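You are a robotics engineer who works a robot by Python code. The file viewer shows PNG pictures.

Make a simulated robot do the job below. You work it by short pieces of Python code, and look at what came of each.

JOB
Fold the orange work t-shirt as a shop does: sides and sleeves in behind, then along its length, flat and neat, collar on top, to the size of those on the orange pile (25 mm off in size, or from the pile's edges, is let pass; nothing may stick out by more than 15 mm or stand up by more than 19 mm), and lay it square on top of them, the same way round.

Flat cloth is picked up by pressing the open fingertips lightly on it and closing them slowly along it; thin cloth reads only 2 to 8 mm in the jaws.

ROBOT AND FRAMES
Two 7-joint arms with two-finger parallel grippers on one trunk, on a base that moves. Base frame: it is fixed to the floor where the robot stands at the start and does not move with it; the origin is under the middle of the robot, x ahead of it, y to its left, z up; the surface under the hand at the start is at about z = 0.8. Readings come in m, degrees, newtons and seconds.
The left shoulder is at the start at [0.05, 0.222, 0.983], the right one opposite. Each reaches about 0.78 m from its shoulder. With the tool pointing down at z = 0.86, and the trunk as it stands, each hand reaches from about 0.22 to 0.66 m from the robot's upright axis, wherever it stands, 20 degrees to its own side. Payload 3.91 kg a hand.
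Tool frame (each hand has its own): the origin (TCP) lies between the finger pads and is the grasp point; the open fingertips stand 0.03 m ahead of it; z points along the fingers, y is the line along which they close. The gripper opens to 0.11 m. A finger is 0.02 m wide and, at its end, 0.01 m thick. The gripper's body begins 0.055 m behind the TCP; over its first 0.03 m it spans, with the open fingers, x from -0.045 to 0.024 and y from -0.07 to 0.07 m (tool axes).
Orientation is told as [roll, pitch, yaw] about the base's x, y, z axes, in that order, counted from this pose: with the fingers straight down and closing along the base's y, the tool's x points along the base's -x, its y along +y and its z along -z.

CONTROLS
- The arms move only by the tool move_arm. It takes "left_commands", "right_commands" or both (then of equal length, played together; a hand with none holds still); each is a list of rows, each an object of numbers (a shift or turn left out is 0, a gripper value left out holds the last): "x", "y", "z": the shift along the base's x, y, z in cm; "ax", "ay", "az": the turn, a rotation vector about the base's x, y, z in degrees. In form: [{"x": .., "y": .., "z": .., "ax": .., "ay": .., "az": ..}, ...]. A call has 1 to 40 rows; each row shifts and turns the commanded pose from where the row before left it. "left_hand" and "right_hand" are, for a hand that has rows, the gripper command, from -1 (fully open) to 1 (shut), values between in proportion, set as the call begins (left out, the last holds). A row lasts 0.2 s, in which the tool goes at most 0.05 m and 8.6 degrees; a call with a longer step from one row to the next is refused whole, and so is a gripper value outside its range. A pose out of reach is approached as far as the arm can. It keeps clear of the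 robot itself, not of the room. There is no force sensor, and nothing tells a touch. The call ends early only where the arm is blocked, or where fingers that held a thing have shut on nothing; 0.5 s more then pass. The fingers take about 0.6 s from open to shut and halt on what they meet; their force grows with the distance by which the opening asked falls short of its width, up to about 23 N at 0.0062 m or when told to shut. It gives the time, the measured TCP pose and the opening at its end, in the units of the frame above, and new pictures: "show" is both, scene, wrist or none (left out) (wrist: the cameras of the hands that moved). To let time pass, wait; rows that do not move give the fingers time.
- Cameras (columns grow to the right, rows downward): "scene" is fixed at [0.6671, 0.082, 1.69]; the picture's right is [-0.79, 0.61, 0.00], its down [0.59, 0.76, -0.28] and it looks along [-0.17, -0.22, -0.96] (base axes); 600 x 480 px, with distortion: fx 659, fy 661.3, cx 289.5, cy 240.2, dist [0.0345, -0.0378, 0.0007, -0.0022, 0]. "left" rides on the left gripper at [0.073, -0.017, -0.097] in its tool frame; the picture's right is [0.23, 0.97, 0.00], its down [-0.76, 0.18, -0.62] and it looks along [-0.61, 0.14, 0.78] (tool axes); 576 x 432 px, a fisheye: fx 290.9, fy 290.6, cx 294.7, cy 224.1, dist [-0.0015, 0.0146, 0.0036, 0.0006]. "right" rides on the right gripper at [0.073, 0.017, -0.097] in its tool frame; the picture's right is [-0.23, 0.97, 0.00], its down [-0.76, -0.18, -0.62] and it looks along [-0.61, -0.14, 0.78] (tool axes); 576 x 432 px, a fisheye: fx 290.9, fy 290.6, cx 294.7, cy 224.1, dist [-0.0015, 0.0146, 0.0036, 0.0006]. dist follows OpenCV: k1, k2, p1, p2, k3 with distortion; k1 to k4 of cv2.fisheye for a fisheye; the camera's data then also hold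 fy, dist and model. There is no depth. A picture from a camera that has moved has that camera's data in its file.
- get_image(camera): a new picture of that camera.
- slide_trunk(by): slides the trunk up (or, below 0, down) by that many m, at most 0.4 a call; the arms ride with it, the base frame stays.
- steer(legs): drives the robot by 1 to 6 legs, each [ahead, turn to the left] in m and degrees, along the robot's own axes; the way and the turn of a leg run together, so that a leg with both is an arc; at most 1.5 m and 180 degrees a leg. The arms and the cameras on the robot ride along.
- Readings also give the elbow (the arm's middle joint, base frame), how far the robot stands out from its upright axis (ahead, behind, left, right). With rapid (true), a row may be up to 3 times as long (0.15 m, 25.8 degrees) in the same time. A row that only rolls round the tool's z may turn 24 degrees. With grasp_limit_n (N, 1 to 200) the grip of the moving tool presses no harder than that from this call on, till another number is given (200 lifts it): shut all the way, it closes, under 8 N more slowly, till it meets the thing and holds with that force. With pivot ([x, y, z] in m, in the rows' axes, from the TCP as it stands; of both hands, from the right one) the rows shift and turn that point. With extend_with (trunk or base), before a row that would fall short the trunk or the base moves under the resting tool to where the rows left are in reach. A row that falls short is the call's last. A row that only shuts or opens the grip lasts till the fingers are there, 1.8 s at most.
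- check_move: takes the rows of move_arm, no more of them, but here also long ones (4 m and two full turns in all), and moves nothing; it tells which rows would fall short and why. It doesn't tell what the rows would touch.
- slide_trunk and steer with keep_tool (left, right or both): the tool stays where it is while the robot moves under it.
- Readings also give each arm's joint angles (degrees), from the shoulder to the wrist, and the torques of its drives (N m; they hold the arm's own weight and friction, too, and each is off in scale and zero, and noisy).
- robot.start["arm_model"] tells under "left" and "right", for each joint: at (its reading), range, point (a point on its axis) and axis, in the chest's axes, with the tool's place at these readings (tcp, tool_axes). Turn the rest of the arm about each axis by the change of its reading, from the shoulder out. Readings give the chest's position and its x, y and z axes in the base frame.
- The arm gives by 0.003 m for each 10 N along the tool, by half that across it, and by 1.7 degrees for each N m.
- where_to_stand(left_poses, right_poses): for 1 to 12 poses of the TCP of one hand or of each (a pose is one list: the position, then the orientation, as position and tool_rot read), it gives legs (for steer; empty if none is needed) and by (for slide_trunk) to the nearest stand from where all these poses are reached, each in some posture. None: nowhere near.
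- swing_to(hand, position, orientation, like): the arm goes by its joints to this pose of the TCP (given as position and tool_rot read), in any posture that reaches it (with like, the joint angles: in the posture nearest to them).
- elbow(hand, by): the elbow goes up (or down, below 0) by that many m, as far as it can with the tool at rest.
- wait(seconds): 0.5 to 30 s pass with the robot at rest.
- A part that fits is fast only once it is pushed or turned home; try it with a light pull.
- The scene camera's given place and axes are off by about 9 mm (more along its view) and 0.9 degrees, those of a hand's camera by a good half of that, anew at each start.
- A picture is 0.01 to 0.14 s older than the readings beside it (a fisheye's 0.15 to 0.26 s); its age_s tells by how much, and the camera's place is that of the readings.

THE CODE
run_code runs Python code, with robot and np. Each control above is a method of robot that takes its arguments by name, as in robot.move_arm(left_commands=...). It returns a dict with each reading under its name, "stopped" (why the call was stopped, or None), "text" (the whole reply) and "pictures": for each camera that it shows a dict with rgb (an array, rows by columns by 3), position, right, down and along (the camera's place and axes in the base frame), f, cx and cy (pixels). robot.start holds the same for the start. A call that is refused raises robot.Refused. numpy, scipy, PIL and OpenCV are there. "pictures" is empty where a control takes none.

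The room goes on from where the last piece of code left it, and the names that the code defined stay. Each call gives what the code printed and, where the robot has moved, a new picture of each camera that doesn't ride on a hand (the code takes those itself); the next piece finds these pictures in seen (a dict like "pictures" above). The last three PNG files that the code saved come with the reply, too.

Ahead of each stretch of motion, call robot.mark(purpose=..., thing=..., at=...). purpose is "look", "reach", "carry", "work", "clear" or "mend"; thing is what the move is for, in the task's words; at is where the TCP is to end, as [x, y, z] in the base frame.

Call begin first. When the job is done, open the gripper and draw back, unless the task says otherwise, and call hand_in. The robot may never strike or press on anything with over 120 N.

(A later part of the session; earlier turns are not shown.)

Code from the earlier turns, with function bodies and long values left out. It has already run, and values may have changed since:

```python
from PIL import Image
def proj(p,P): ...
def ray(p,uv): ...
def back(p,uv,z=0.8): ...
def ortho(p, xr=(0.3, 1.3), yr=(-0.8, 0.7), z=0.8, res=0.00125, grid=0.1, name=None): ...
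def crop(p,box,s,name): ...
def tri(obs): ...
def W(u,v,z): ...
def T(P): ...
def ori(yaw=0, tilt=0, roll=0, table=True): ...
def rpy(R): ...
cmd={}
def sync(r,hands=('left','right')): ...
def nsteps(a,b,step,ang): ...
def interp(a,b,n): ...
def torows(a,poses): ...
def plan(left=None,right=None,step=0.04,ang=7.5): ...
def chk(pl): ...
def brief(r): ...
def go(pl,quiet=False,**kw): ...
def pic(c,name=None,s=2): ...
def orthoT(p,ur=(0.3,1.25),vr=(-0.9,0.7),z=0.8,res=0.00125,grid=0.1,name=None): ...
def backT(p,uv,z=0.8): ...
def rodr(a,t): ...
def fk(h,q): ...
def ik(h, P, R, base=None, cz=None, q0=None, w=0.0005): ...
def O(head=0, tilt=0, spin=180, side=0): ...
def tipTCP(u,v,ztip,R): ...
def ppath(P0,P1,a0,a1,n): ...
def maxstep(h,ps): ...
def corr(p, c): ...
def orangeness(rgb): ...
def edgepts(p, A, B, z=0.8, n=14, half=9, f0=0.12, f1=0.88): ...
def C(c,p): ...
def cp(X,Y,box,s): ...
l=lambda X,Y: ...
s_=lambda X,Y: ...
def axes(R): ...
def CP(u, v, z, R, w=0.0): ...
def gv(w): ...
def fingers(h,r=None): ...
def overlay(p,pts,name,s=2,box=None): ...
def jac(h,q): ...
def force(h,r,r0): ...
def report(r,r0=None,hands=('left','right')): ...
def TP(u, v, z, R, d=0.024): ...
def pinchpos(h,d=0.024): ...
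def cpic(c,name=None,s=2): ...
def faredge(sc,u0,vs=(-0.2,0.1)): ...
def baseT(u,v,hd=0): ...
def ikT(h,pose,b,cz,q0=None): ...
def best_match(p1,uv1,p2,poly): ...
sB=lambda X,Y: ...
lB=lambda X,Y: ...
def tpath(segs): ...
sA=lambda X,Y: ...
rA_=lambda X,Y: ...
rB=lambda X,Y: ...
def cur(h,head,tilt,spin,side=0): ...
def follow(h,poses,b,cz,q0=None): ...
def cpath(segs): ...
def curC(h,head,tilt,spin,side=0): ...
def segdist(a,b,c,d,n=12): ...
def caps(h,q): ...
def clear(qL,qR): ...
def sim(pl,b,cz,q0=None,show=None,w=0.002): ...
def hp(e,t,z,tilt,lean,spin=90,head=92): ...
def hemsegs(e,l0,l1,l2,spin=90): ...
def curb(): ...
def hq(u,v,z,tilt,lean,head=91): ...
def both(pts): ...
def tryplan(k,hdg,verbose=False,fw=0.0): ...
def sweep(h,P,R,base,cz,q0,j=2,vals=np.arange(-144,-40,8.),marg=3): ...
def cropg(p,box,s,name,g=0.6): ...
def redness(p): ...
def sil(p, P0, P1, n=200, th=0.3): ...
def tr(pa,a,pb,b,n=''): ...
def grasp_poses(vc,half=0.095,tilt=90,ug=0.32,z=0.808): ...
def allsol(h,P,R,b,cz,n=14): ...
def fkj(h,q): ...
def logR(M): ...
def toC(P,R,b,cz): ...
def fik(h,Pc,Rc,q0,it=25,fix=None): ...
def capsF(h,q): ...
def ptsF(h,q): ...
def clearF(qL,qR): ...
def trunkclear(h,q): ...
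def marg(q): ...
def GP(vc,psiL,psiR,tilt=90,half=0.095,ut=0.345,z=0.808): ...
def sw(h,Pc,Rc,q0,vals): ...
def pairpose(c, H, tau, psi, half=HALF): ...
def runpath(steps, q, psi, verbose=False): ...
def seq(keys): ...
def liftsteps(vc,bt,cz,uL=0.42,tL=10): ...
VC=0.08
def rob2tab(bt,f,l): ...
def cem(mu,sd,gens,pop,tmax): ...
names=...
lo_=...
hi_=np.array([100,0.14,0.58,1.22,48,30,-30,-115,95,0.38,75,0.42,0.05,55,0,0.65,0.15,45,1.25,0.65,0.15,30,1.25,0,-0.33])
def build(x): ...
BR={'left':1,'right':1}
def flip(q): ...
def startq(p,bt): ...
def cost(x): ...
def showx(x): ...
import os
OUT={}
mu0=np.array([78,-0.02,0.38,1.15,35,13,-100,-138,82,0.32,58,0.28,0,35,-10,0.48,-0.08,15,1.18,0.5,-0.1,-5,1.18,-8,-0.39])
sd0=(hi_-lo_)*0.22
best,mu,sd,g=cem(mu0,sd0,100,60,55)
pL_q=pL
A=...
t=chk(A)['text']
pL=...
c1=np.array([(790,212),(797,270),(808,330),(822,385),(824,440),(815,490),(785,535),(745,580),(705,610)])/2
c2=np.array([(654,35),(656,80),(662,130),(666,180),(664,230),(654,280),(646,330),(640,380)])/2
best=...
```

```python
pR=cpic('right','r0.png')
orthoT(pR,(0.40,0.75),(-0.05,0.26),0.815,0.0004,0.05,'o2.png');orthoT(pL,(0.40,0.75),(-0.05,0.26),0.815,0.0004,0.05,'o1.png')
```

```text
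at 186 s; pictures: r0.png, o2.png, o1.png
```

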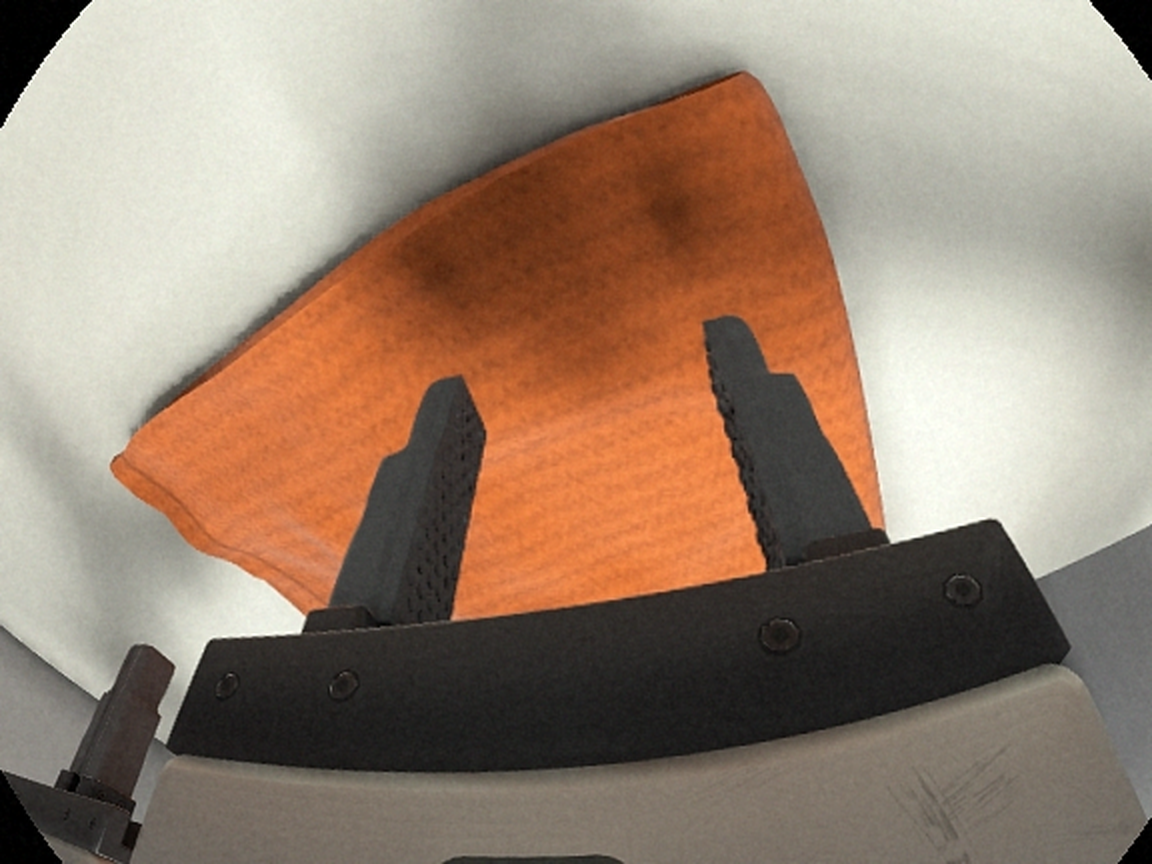

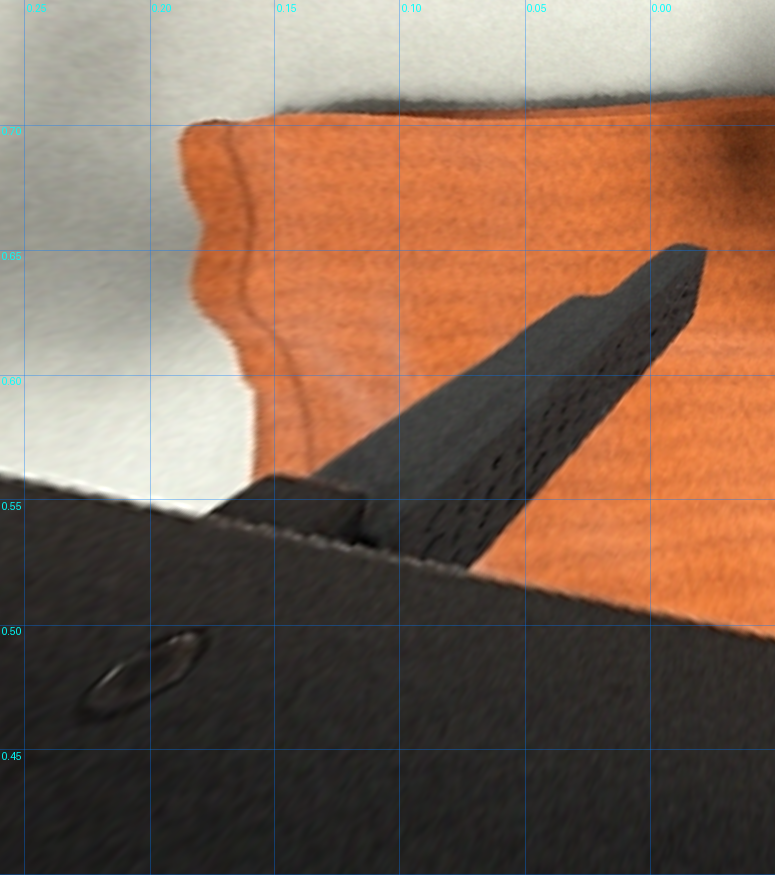

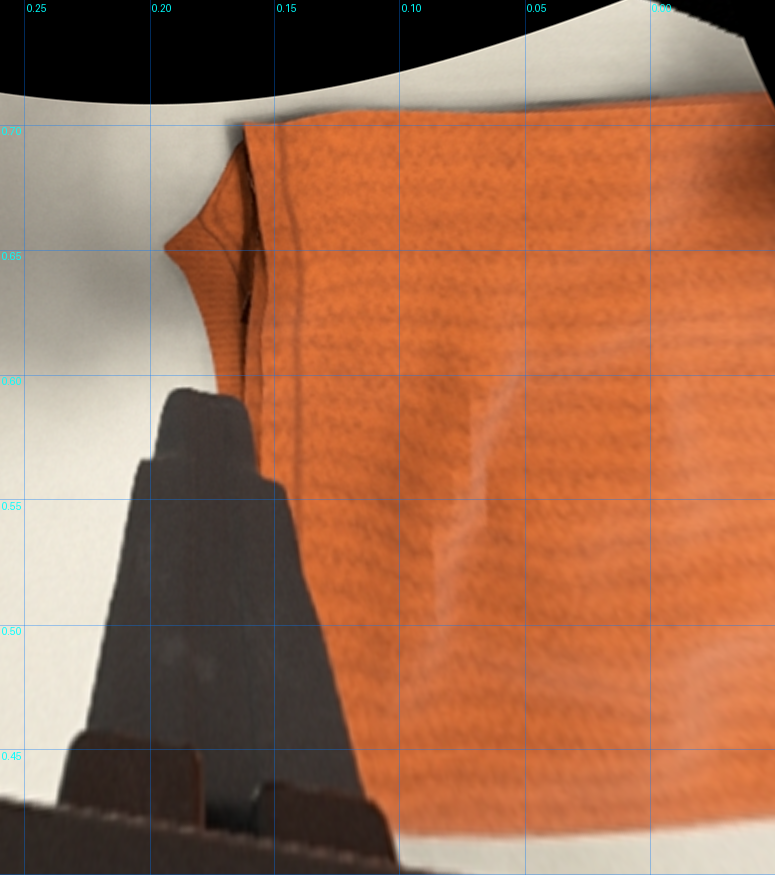

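```python
P1=np.array([0.563,0.100]);P2=np.array([0.568,-0.115]); M0=(P1+P2)/2
def rotpath(z1,z2,M1=(0.4895,0.055),dA=89,n=16,lean=0):
    L=[];R_=[]
    for k in range(1,n+1):
        s=k/n; s=s*s*(3-2*s)*0.5+s*0.5
        a=np.radians(dA*s); Rm=np.array([[np.cos(a),-np.sin(a)],[np.sin(a),np.cos(a)]])
        M=np.array([M0[0]+(M1[0]-M0[0])*s*s,M0[1]+(M1[1]-M0[1])*s])
        p=M+Rm@(P1-M0); L.append(CP(p[0],p[1],z1,O(1+dA*s,0,90)))
        p=M+Rm@(P2-M0); R_.append(CP(p[0],p[1],z2,O(1+dA*s,0,90)))
    return {'left':L,'right':R_}
A={'left':cpath([curC('left',80,0,90,0),((*P1,0.85,1,0,90,0),4),((*P1,0.822,1,0,90,0),2),((*P1,0.813,1,0,90,0),1)]),
   'right':cpath([curC('right',78,0,90,0),((*P2,0.85,1,0,90,0),4),((*P2,0.820,1,0,90,0),2),((*P2,0.810,1,0,90,0),1)])}
Rp=rotpath(0.81,0.8075)
full={h:A[h]+Rp[h] for h in A}
q=sim(full,*curb(),show=[3,6,10,14,18])
A={'left':cpath([curC('left',80,0,90,0),((*P1,0.85,1,0,90,0),10),((*P1,0.822,1,0,90,0),2),((*P1,0.813,1,0,90,0),1)]),
   'right':cpath([curC('right',78,0,90,0),((*P2,0.85,1,0,90,0),10),((*P2,0.820,1,0,90,0),2),((*P2,0.810,1,0,90,0),1)])}
print(chk({h:A[h]+Rp[h] for h in A})['text'])
```

```text
3 L [95, 19, -102, 101, -87, 79, -18] (0.0, 0.0) [0.45, 0.36, 1.13] R [109, 48, -120, 120, -86, 71, 167] (0.0, 0.0) [0.49, -0.38, 1.16] (np.float64(0.072), 'cam', 'wr')
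6 L [91, 19, -105, 99, -91, 75, -18] (0.0, 0.0) [0.45, 0.36, 1.1] R [104, 47, -122, 119, -92, 66, 168] (0.0, 0.0) [0.5, -0.37, 1.15] (np.float64(0.078), 'cam', 'wr')
10 L [91, 22, -106, 109, -94, 75, 7] (0.0, 0.0) [0.45, 0.37, 1.1] R [102, 42, -120, 111, -89, 66, 147] (0.0, 0.0) [0.51, -0.35, 1.14] (np.float64(0.075), 'cam', 'wr')
14 L [90, 23, -106, 120, -98, 76, 45] (0.0, 0.0) [0.44, 0.38, 1.1] R [99, 32, -117, 101, -86, 67, 120] (0.0, 0.0) [0.54, -0.3, 1.14] (np.float64(0.07), 'cam', 'wr')
18 L [87, 18, -104, 128, -102, 80, 84] (0.0, 0.0) [0.46, 0.35, 1.08] R [97, 22, -113, 94, -85, 69, 97] (0.0, 0.0) [0.55, -0.25, 1.13] (np.float64(0.072), 'cam', 'wr')
22 L [84, 13, -103, 131, -104, 84, 110] (0.0, 0.0) [0.46, 0.33, 1.07] R [96, 15, -112, 92, -85, 70, 85] (0.0, 0.0) [0.55, -0.21, 1.13] (np.float64(0.076), 'cam', 'wr')
29 rows: every row is in reach
every row is in reach
at 186 s; pictures: scene
```

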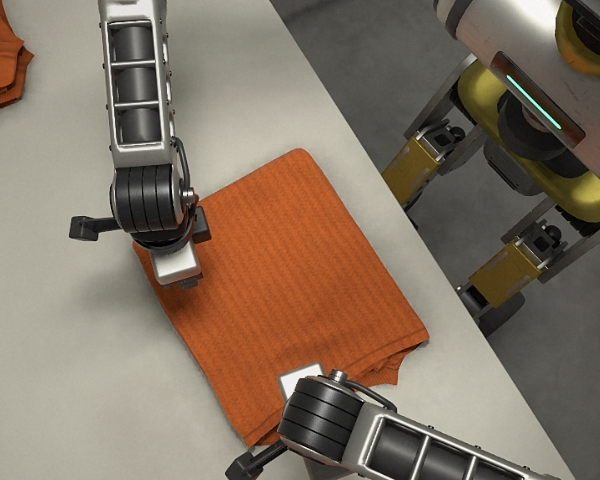

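```python
def rotpath(z1,z2,M1=(0.4895,0.055),dA=89,n=16):
    L=[];R_=[]
    for k in range(1,n+1):
        s=k/n; s=s*s*(3-2*s)*0.5+s*0.5
        a=np.radians(dA*s); Rm=np.array([[np.cos(a),-np.sin(a)],[np.sin(a),np.cos(a)]])
        M=np.array([M0[0]+(M1[0]-M0[0])*s*s,M0[1]+(M1[1]-M0[1])*s])
        p=M+Rm@(P1-M0); L.append(CP(p[0],p[1],z1,O(1+dA*s,0,90)))
        p=M+Rm@(P2-M0); R_.append(CP(p[0],p[1],z2,O(6+dA*s,0,90)))
    return {'left':L,'right':R_}
A={'left':cpath([curC('left',80,0,90,0),((*P1,0.85,1,0,90,0),10),((*P1,0.822,1,0,90,0),2),((*P1,0.8115,1,0,90,0),1)]),
   'right':cpath([curC('right',78,0,90,0),((*P2,0.85,6,0,90,0),10),((*P2,0.820,6,0,90,0),2),((*P2,0.809,6,0,90,0),1)])}
r=go({h:p[:10] for h,p in A.items()},left_hand=gv(0.105),right_hand=gv(0.105),quiet=True); rA=r
pL1=cpic('left','l1.png'); pR1=cpic('right')
r=go({h:p[10:] for h,p in A.items()}); report(r,rA)
pL=cpic('left','l0.png'); pR=cpic('right','r0.png')
```

```text
t 189.5 stopped None base [0.1696, -0.0184, 0.9] chest z 1.1042
  left uvz [0.5632 0.099  0.8417] rot [0.0, 0.1, 82.3] w 0.105 q [91.2, 19.3, -105.1, 100.0, -91.4, 75.2, -17.7] tq [8.79, 0.19, 6.35, -0.1, -0.06, 0.17, -0.05]
  right uvz [ 0.5682 -0.1146  0.8403] rot [0.1, -0.2, 87.5] w 0.105 q [105.2, 45.2, -123.5, 118.6, -91.0, 65.0, 163.6] tq [10.09, -0.73, 4.93, -0.16, -0.11, -0.03, 0.03]
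left err mm [ 0.2 -1.   0.2] w 0.105 F [ 2.7 -2.9 -1.8]   right err mm [0.2 0.4 1.3] w 0.105 F [ 3.4  2.8 -2.2]
at 190 s; pictures: scene, l1.png, l0.png, r0.png
```

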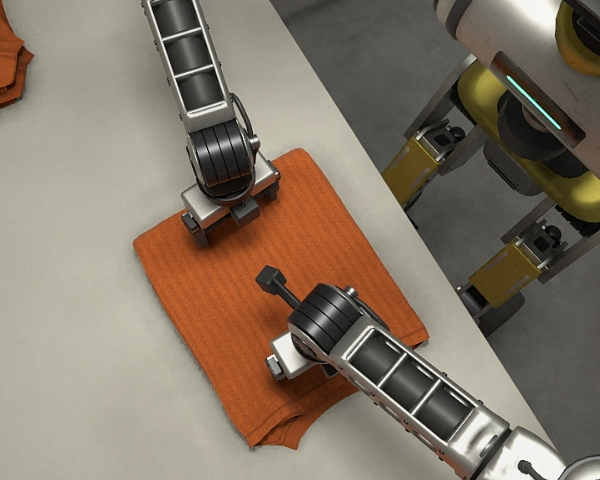

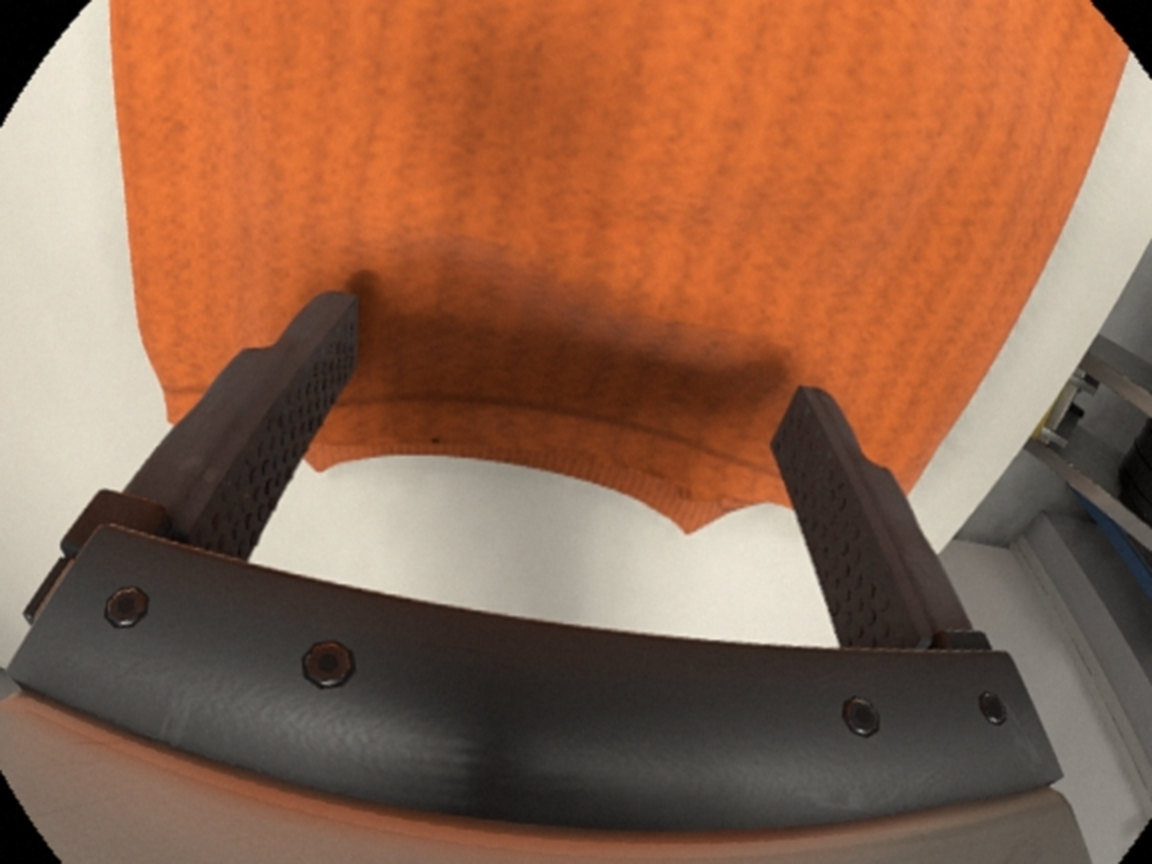

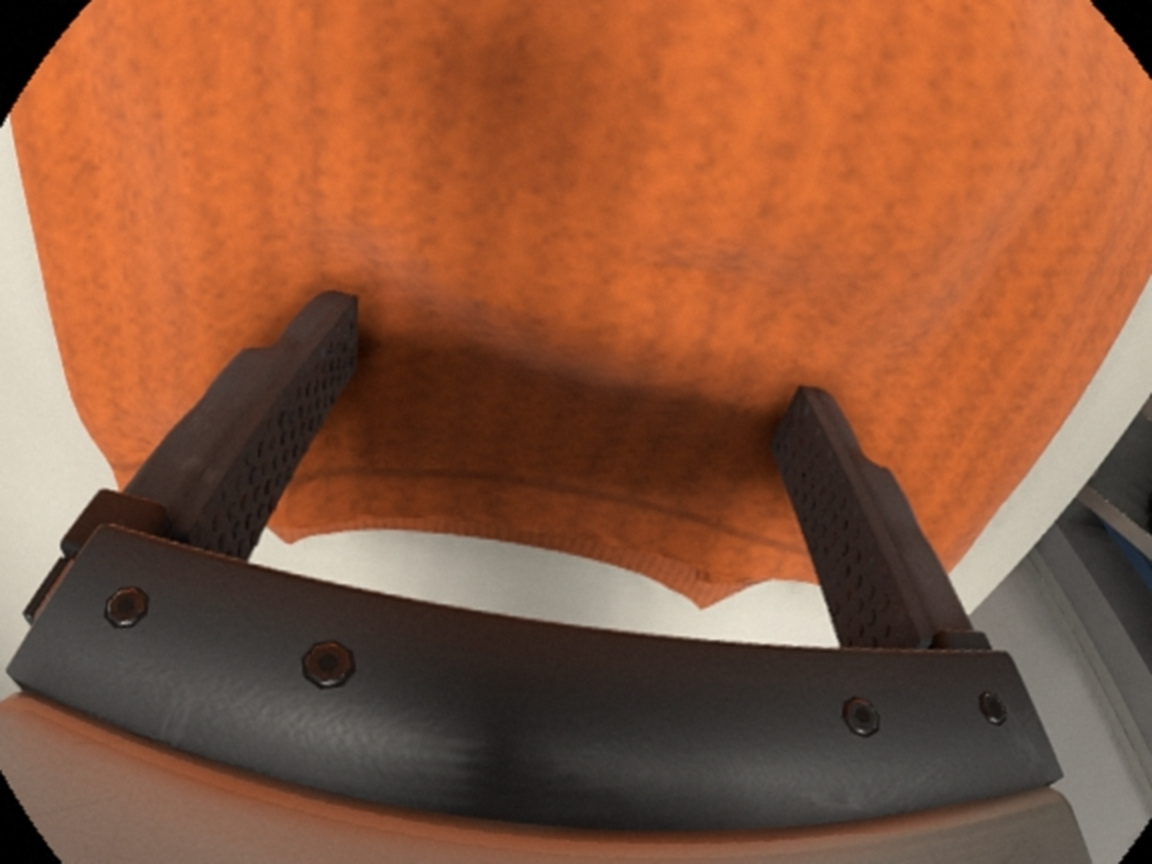

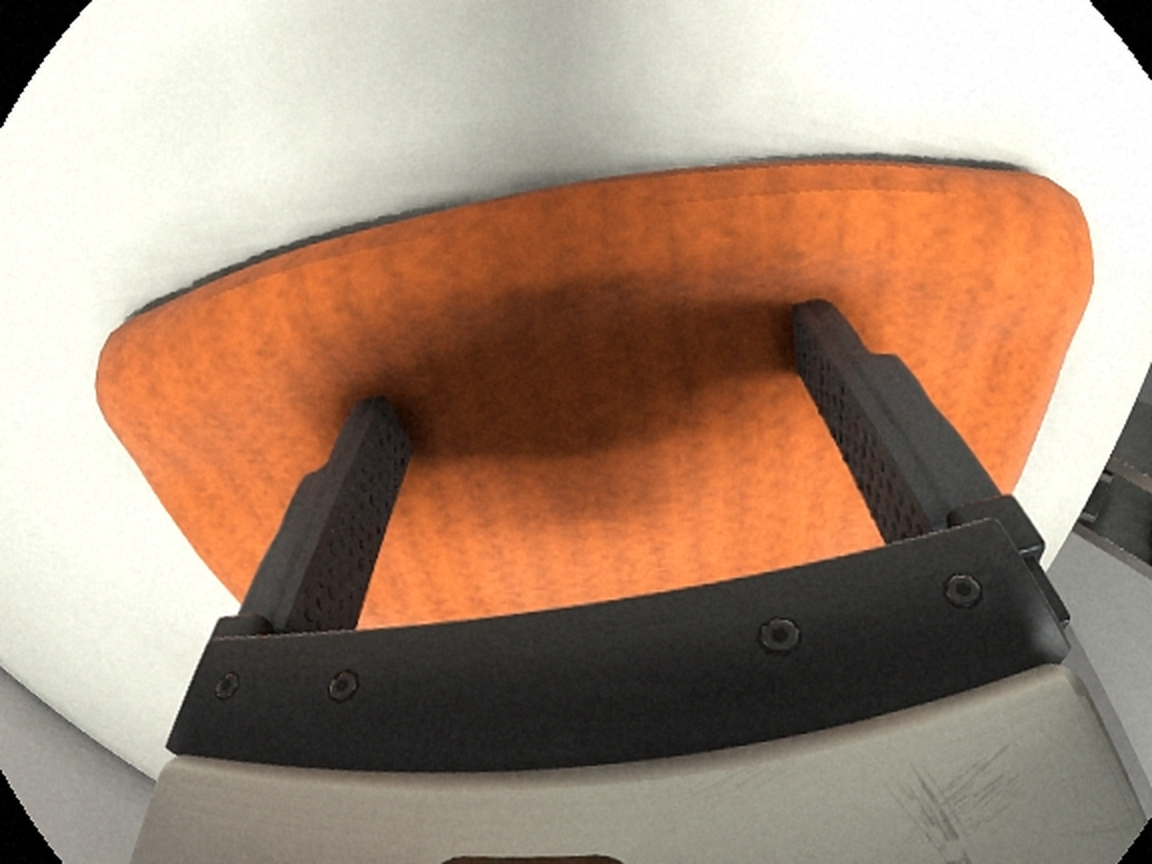

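```python
A={'left':[CP(*P1,0.8075,O(1,0,90))],'right':[CP(*P2,0.808,O(6,0,90))]}
r=go(A,quiet=True); report(r,rA)
pLa=cpic('left'); pRa=cpic('right')
Rp=rotpath(0.8075,0.808)
robot.mark(purpose="work",thing="turn the folded t-shirt so that its collar end lies over the table's edge",at=[float(x) for x in Rp['left'][-1][0]])
e=T(np.array(r['left_position'])-cmd['left'][0])[2]
if 0.0008<e<0.005:
    r=go({h:p[:6] for h,p in Rp.items()},quiet=True); report(r,rA)
    pL=cpic('left','l0.png'); pR=cpic('right','r0.png'); pS=cpic('scene','s0.png')
```

```text
left err mm [ 0.3 -0.9  1.7] w 0.105 F [ 1.4 -0.6  2.5]   right err mm [0.3 0.5 1.4] w 0.105 F [1.6 1.  0.8]   
left err mm [ 1.4 -0.7  1.5] w 0.1048 F [ 4.8 -2.1  2.7]   right err mm [0.2 0.8 1.7] w 0.105 F [ 1.1  2.7 -2.4]
at 192 s; pictures: scene, l0.png, r0.png, s0.png
```

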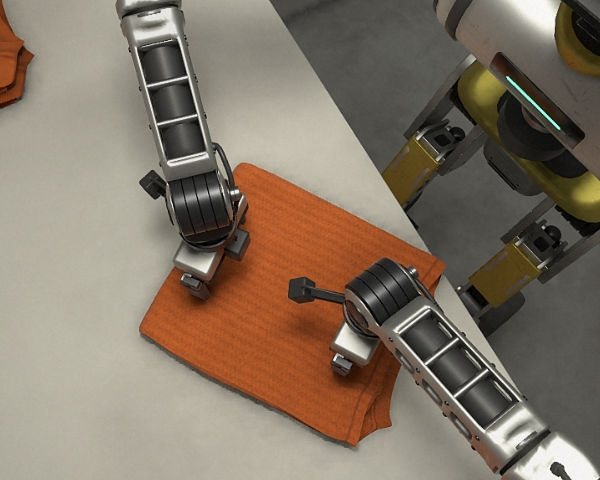

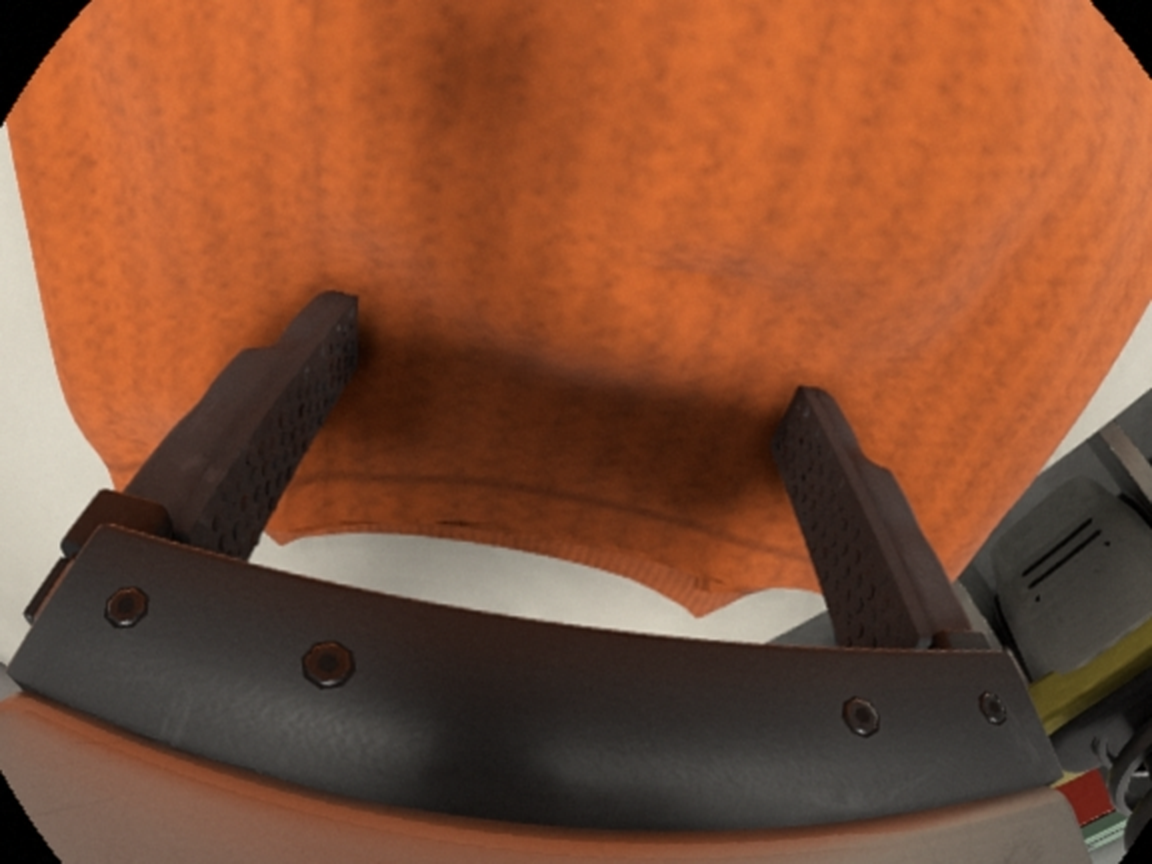

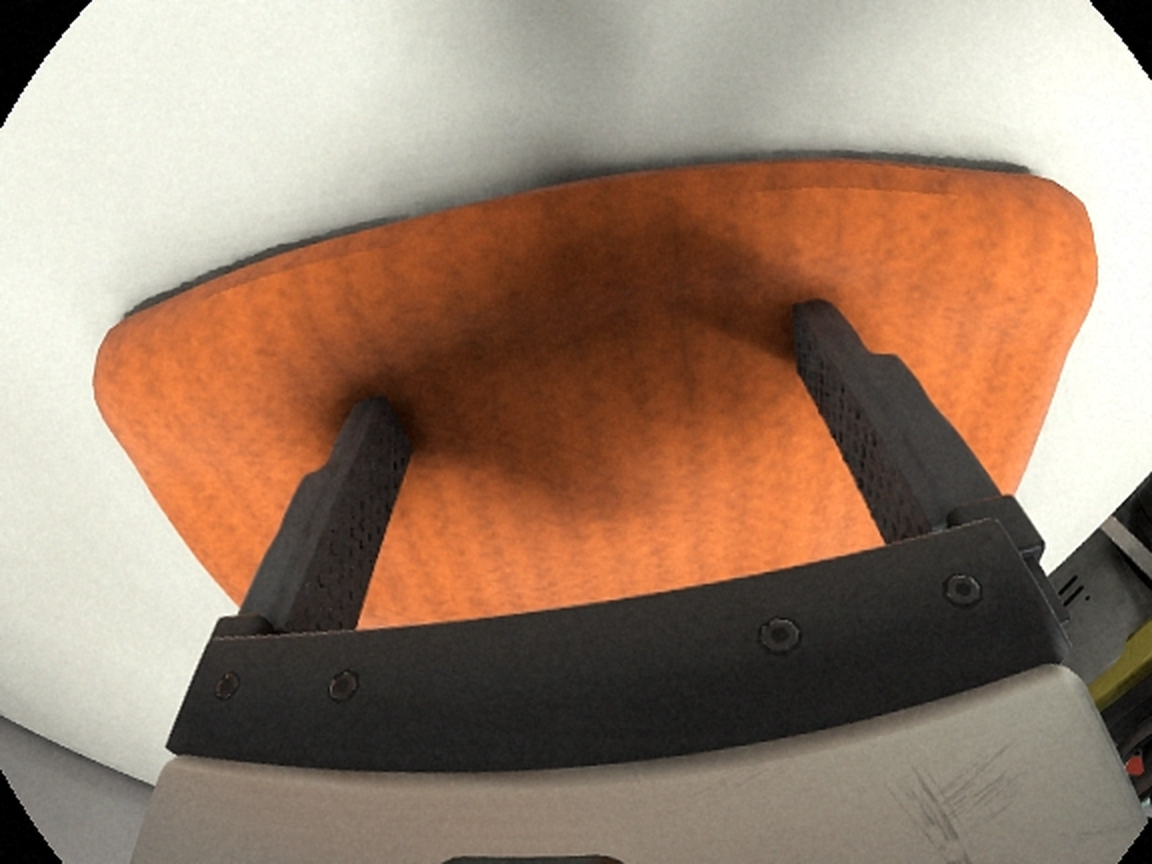

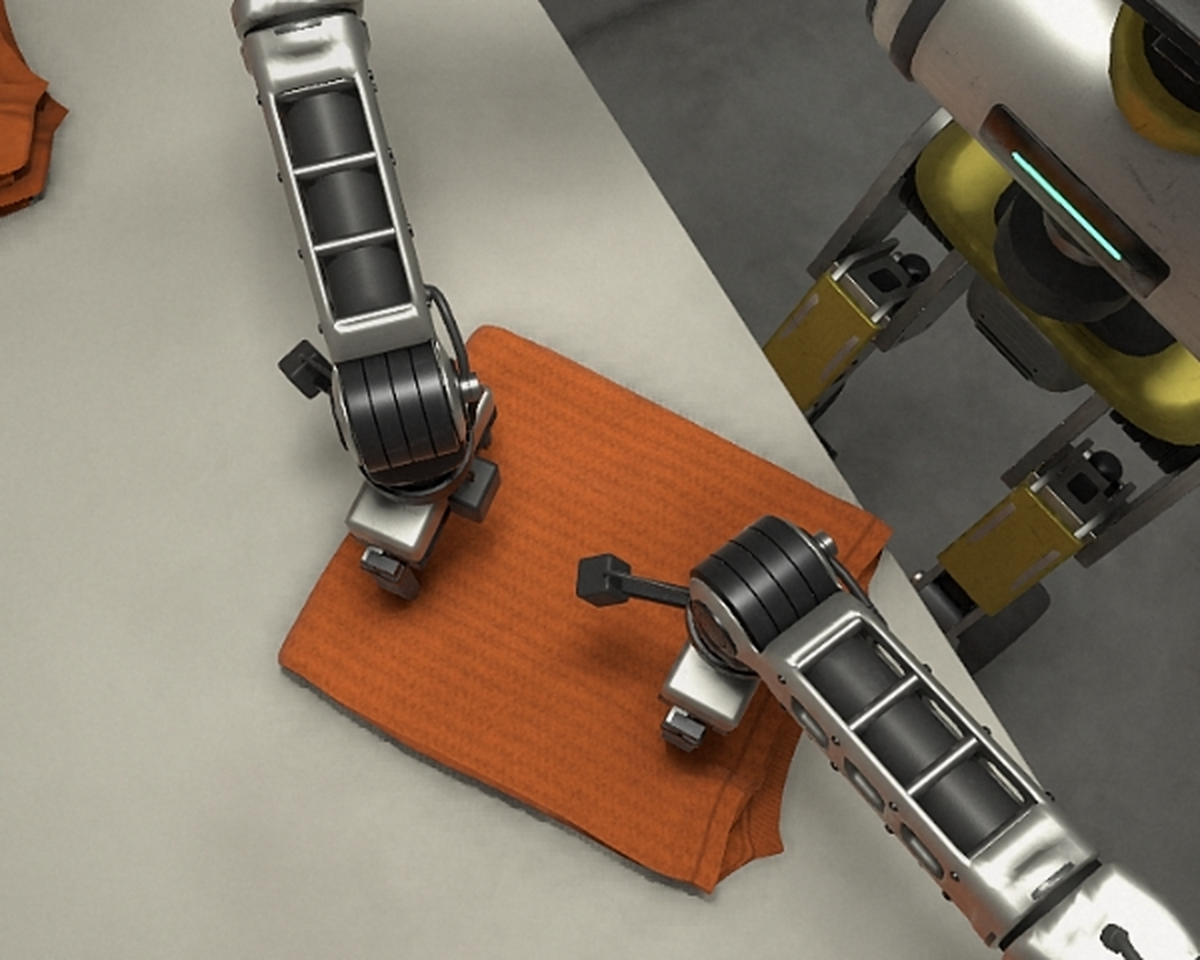

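```python
r=go({h:p[6:] for h,p in Rp.items()}); report(r,rA)
pL=cpic('left','l0.png'); pR=cpic('right'); pS=cpic('scene','s0.png')
orthoT(pL,(0.26,0.46),(-0.12,0.24),0.80,0.0003,0.02,'o1.png')
```

```text
t 194.3 stopped None base [0.1696, -0.0183, 0.9] chest z 1.1043
  left uvz [0.3825 0.0538 0.839 ] rot [0.0, 0.1, 171.5] w 0.1048 q [86.0, 12.8, -104.8, 131.9, -103.7, 81.1, 111.5] tq [5.64, -0.58, 4.99, 1.92, 0.06, -0.23, -0.06]
  right uvz [0.5972 0.0567 0.8397] rot [0.3, 0.0, 176.2] w 0.105 q [97.2, 13.0, -113.2, 91.5, -83.1, 68.7, 80.3] tq [11.53, -0.11, 6.57, -0.89, -0.09, -0.29, 0.02]
left err mm [ 0.5 -0.6  1.5] w 0.1048 F [ 7.4 -3.4  3.2]   right err mm [0.2 1.1 1.7] w 0.105 F [ 0.9  2.8 -4.8]
at 195 s; pictures: scene, l0.png, s0.png, o1.png
```

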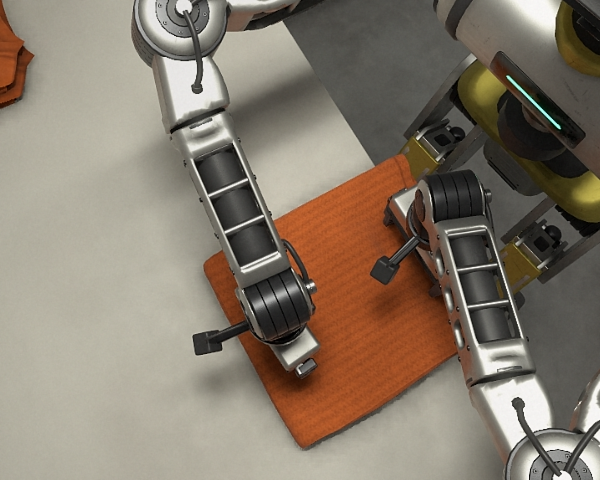

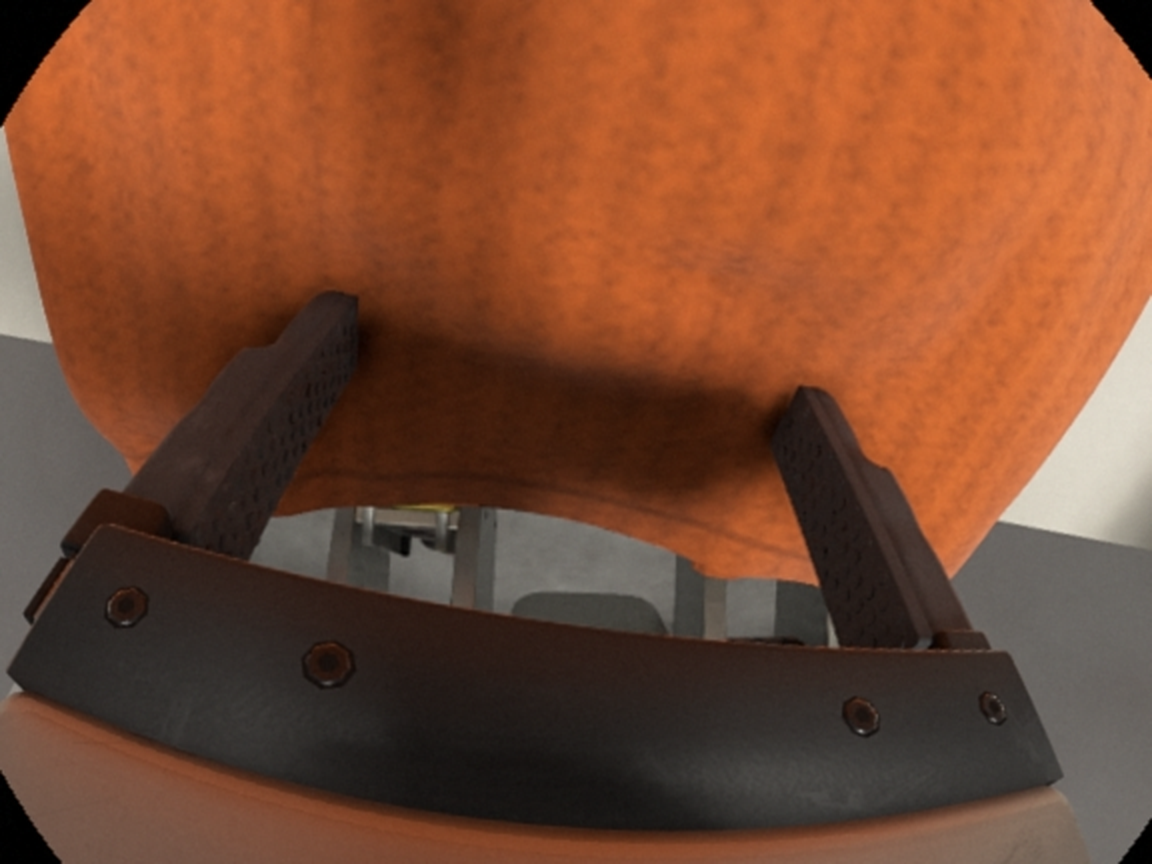

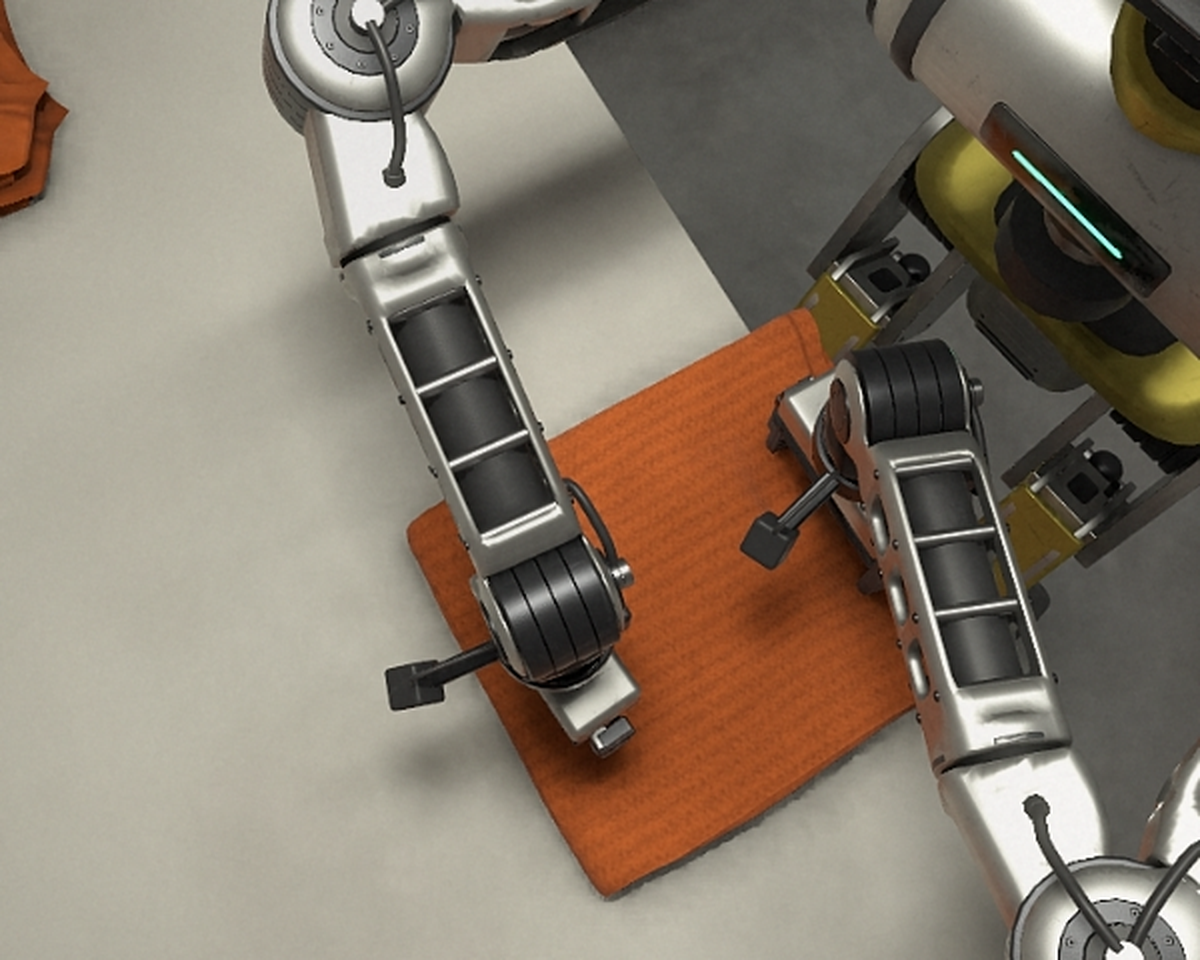

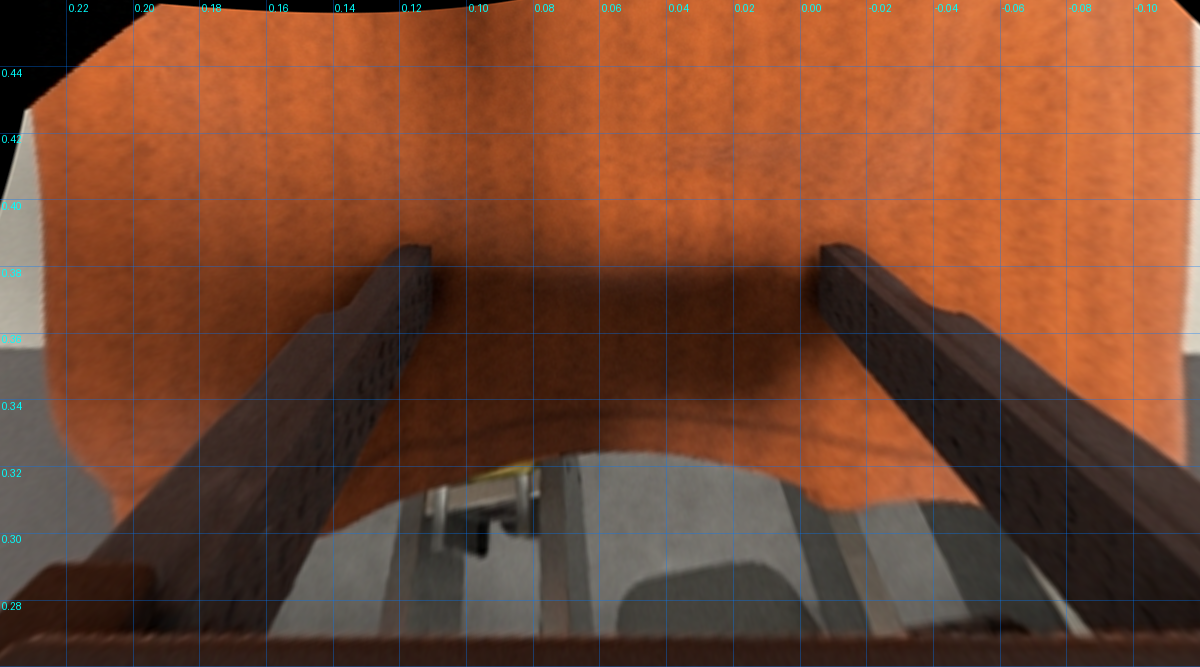

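```python
pR=cpic('right','r0.png')
orthoT(pS,(0.28,0.72),(-0.15,0.25),0.815,0.0005,0.05,'o3.png')
cR=T(pR['position']);cS=T(pS['position']);print(cR,cS)
def loopfit(p1,p2,P0,P1,ax):
    A_=[];bb=[];sg=np.sign(P1[ax]-P0[ax])
    for p in (p1,p2):
        s=sil(p,P0,P1,400)
        if s is None: return None
        c=T(p['position']); d=np.array([sg*(s[ax]-c[ax]),P0[2]-c[2]]); d/=np.linalg.norm(d); n=np.array([d[1],-d[0]])
        A_.append([n[0],n[1]-1]); bb.append(n[0]*sg*s[ax]+n[1]*(P0[2]-0.8))
    x,r_=np.linalg.solve(A_,bb); return round(sg*(x+r_),4),round(2*r_,4)
for u in (0.635,0.62,0.60,0.57):
    print(u,'+v',loopfit(pS,pR,(u,0.16,0.82),(u,0.26,0.82),1),'-v',loopfit(pS,pR,(u,-0.06,0.82),(u,-0.16,0.82),1))
for u in (0.42,0.39,0.36):
    print(u,'-v',loopfit(pS,pL,(u,-0.06,0.82),(u,-0.16,0.82),1))
```

```text
[0.67366026 0.04624392 0.93696491] [0.64545249 0.17910679 1.69091476]
0.635 +v (np.float64(0.198), np.float64(0.0259)) -v (np.float64(-0.0774), np.float64(0.0312))
0.62 +v (np.float64(0.1989), np.float64(0.0337)) -v (np.float64(-0.0795), np.float64(0.038))
0.6 +v (np.float64(0.2004), np.float64(0.0323)) -v None
0.57 +v (np.float64(0.2019), np.float64(0.0333)) -v None
0.42 -v (np.float64(-0.0827), np.float64(0.0313))
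0.39 -v (np.float64(-0.0826), np.float64(0.0303))
0.36 -v (np.float64(-0.0822), np.float64(0.0295))
at 195 s; pictures: r0.png, o3.png
```

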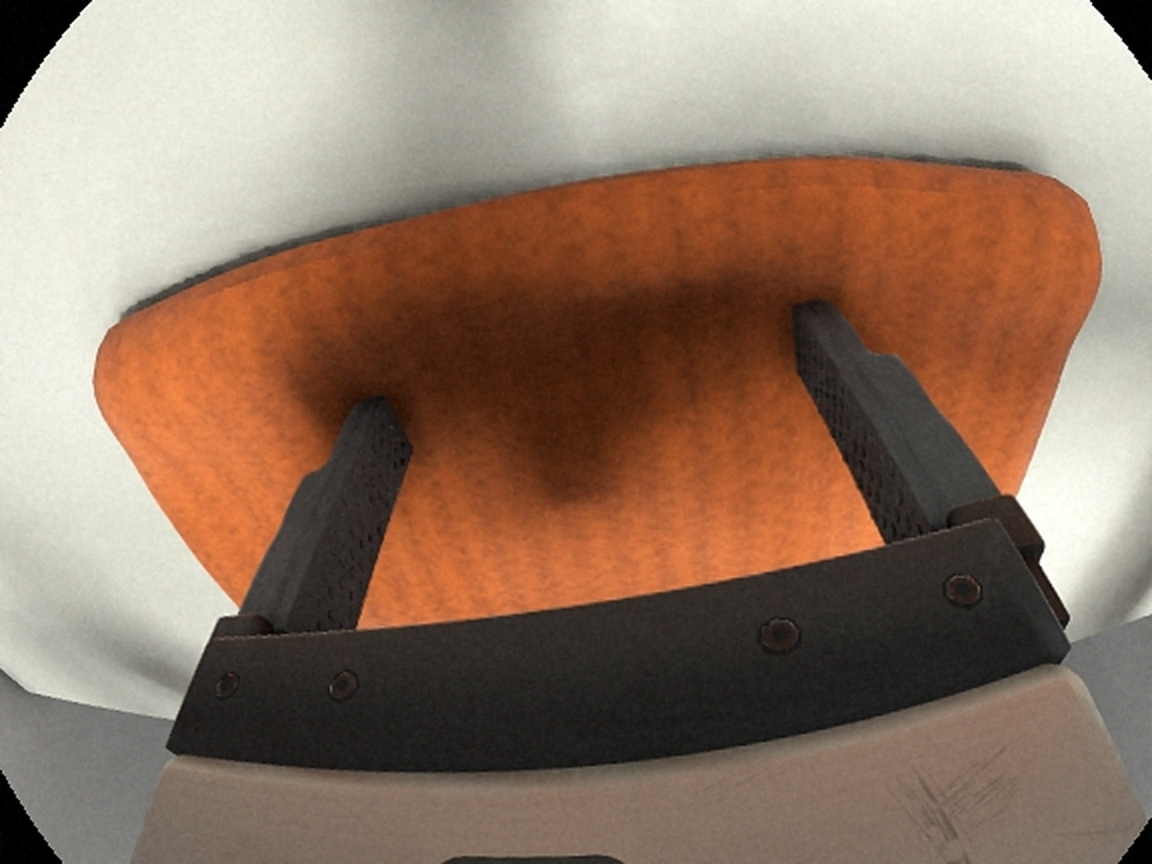

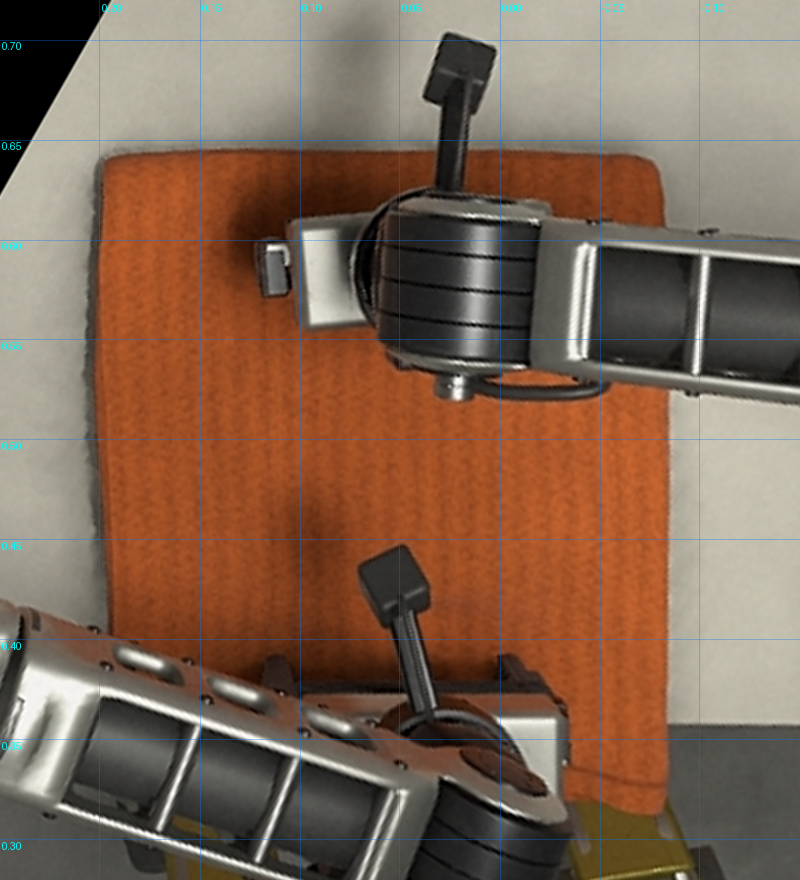

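```python
A={'right':cpath([curC('right',95,0,90,0),((0.602,0.05,0.842,94,0,90,0),1),((0.628,-0.010,0.845,91,0,90,0),2),((0.630,-0.010,0.818,91,0,90,0),1),((0.630,-0.010,0.809,91,0,90,0),1)])}
A2={'right':cpath([(0.630,-0.010,0.809,91,0,90,0),((0.630,-0.008,0.845,91,0,90,0),1),((0.631,0.128,0.847,90,0,90,0),3),((0.632,0.130,0.818,90,0,90,0),1),((0.632,0.130,0.809,90,0,90,0),1)])}
t=chk({'right':A['right']+A2['right']})['text'];print(t)
if 'fall short' not in t:
    robot.mark(purpose="work",thing="crease the corners of the t-shirt's fold",at=[float(x) for x in A2['right'][-1][0]])
    r=go(A,quiet=True); report(r,rA); p1=cpic('right','r1.png')
    r=go(A2,quiet=True); report(r,rA); pR=cpic('right','r0.png')
```

```text
11 rows: every row is in reach
every row is in reach
left err mm [ 0.8 -0.4  1.3] w 0.1048 F [ 6.1 -2.7  5.4]   right err mm [0.4 0.9 1.5] w 0.105 F [-0.6  3.1 -3.5]   
left err mm [ 0.7 -0.6  1.3] w 0.1048 F [ 5.5 -3.4  7.1]   right err mm [0.4 1.6 1.8] w 0.1053 F [-0.6  4.3 -4.1]
at 198 s; pictures: scene, r1.png, r0.png
```

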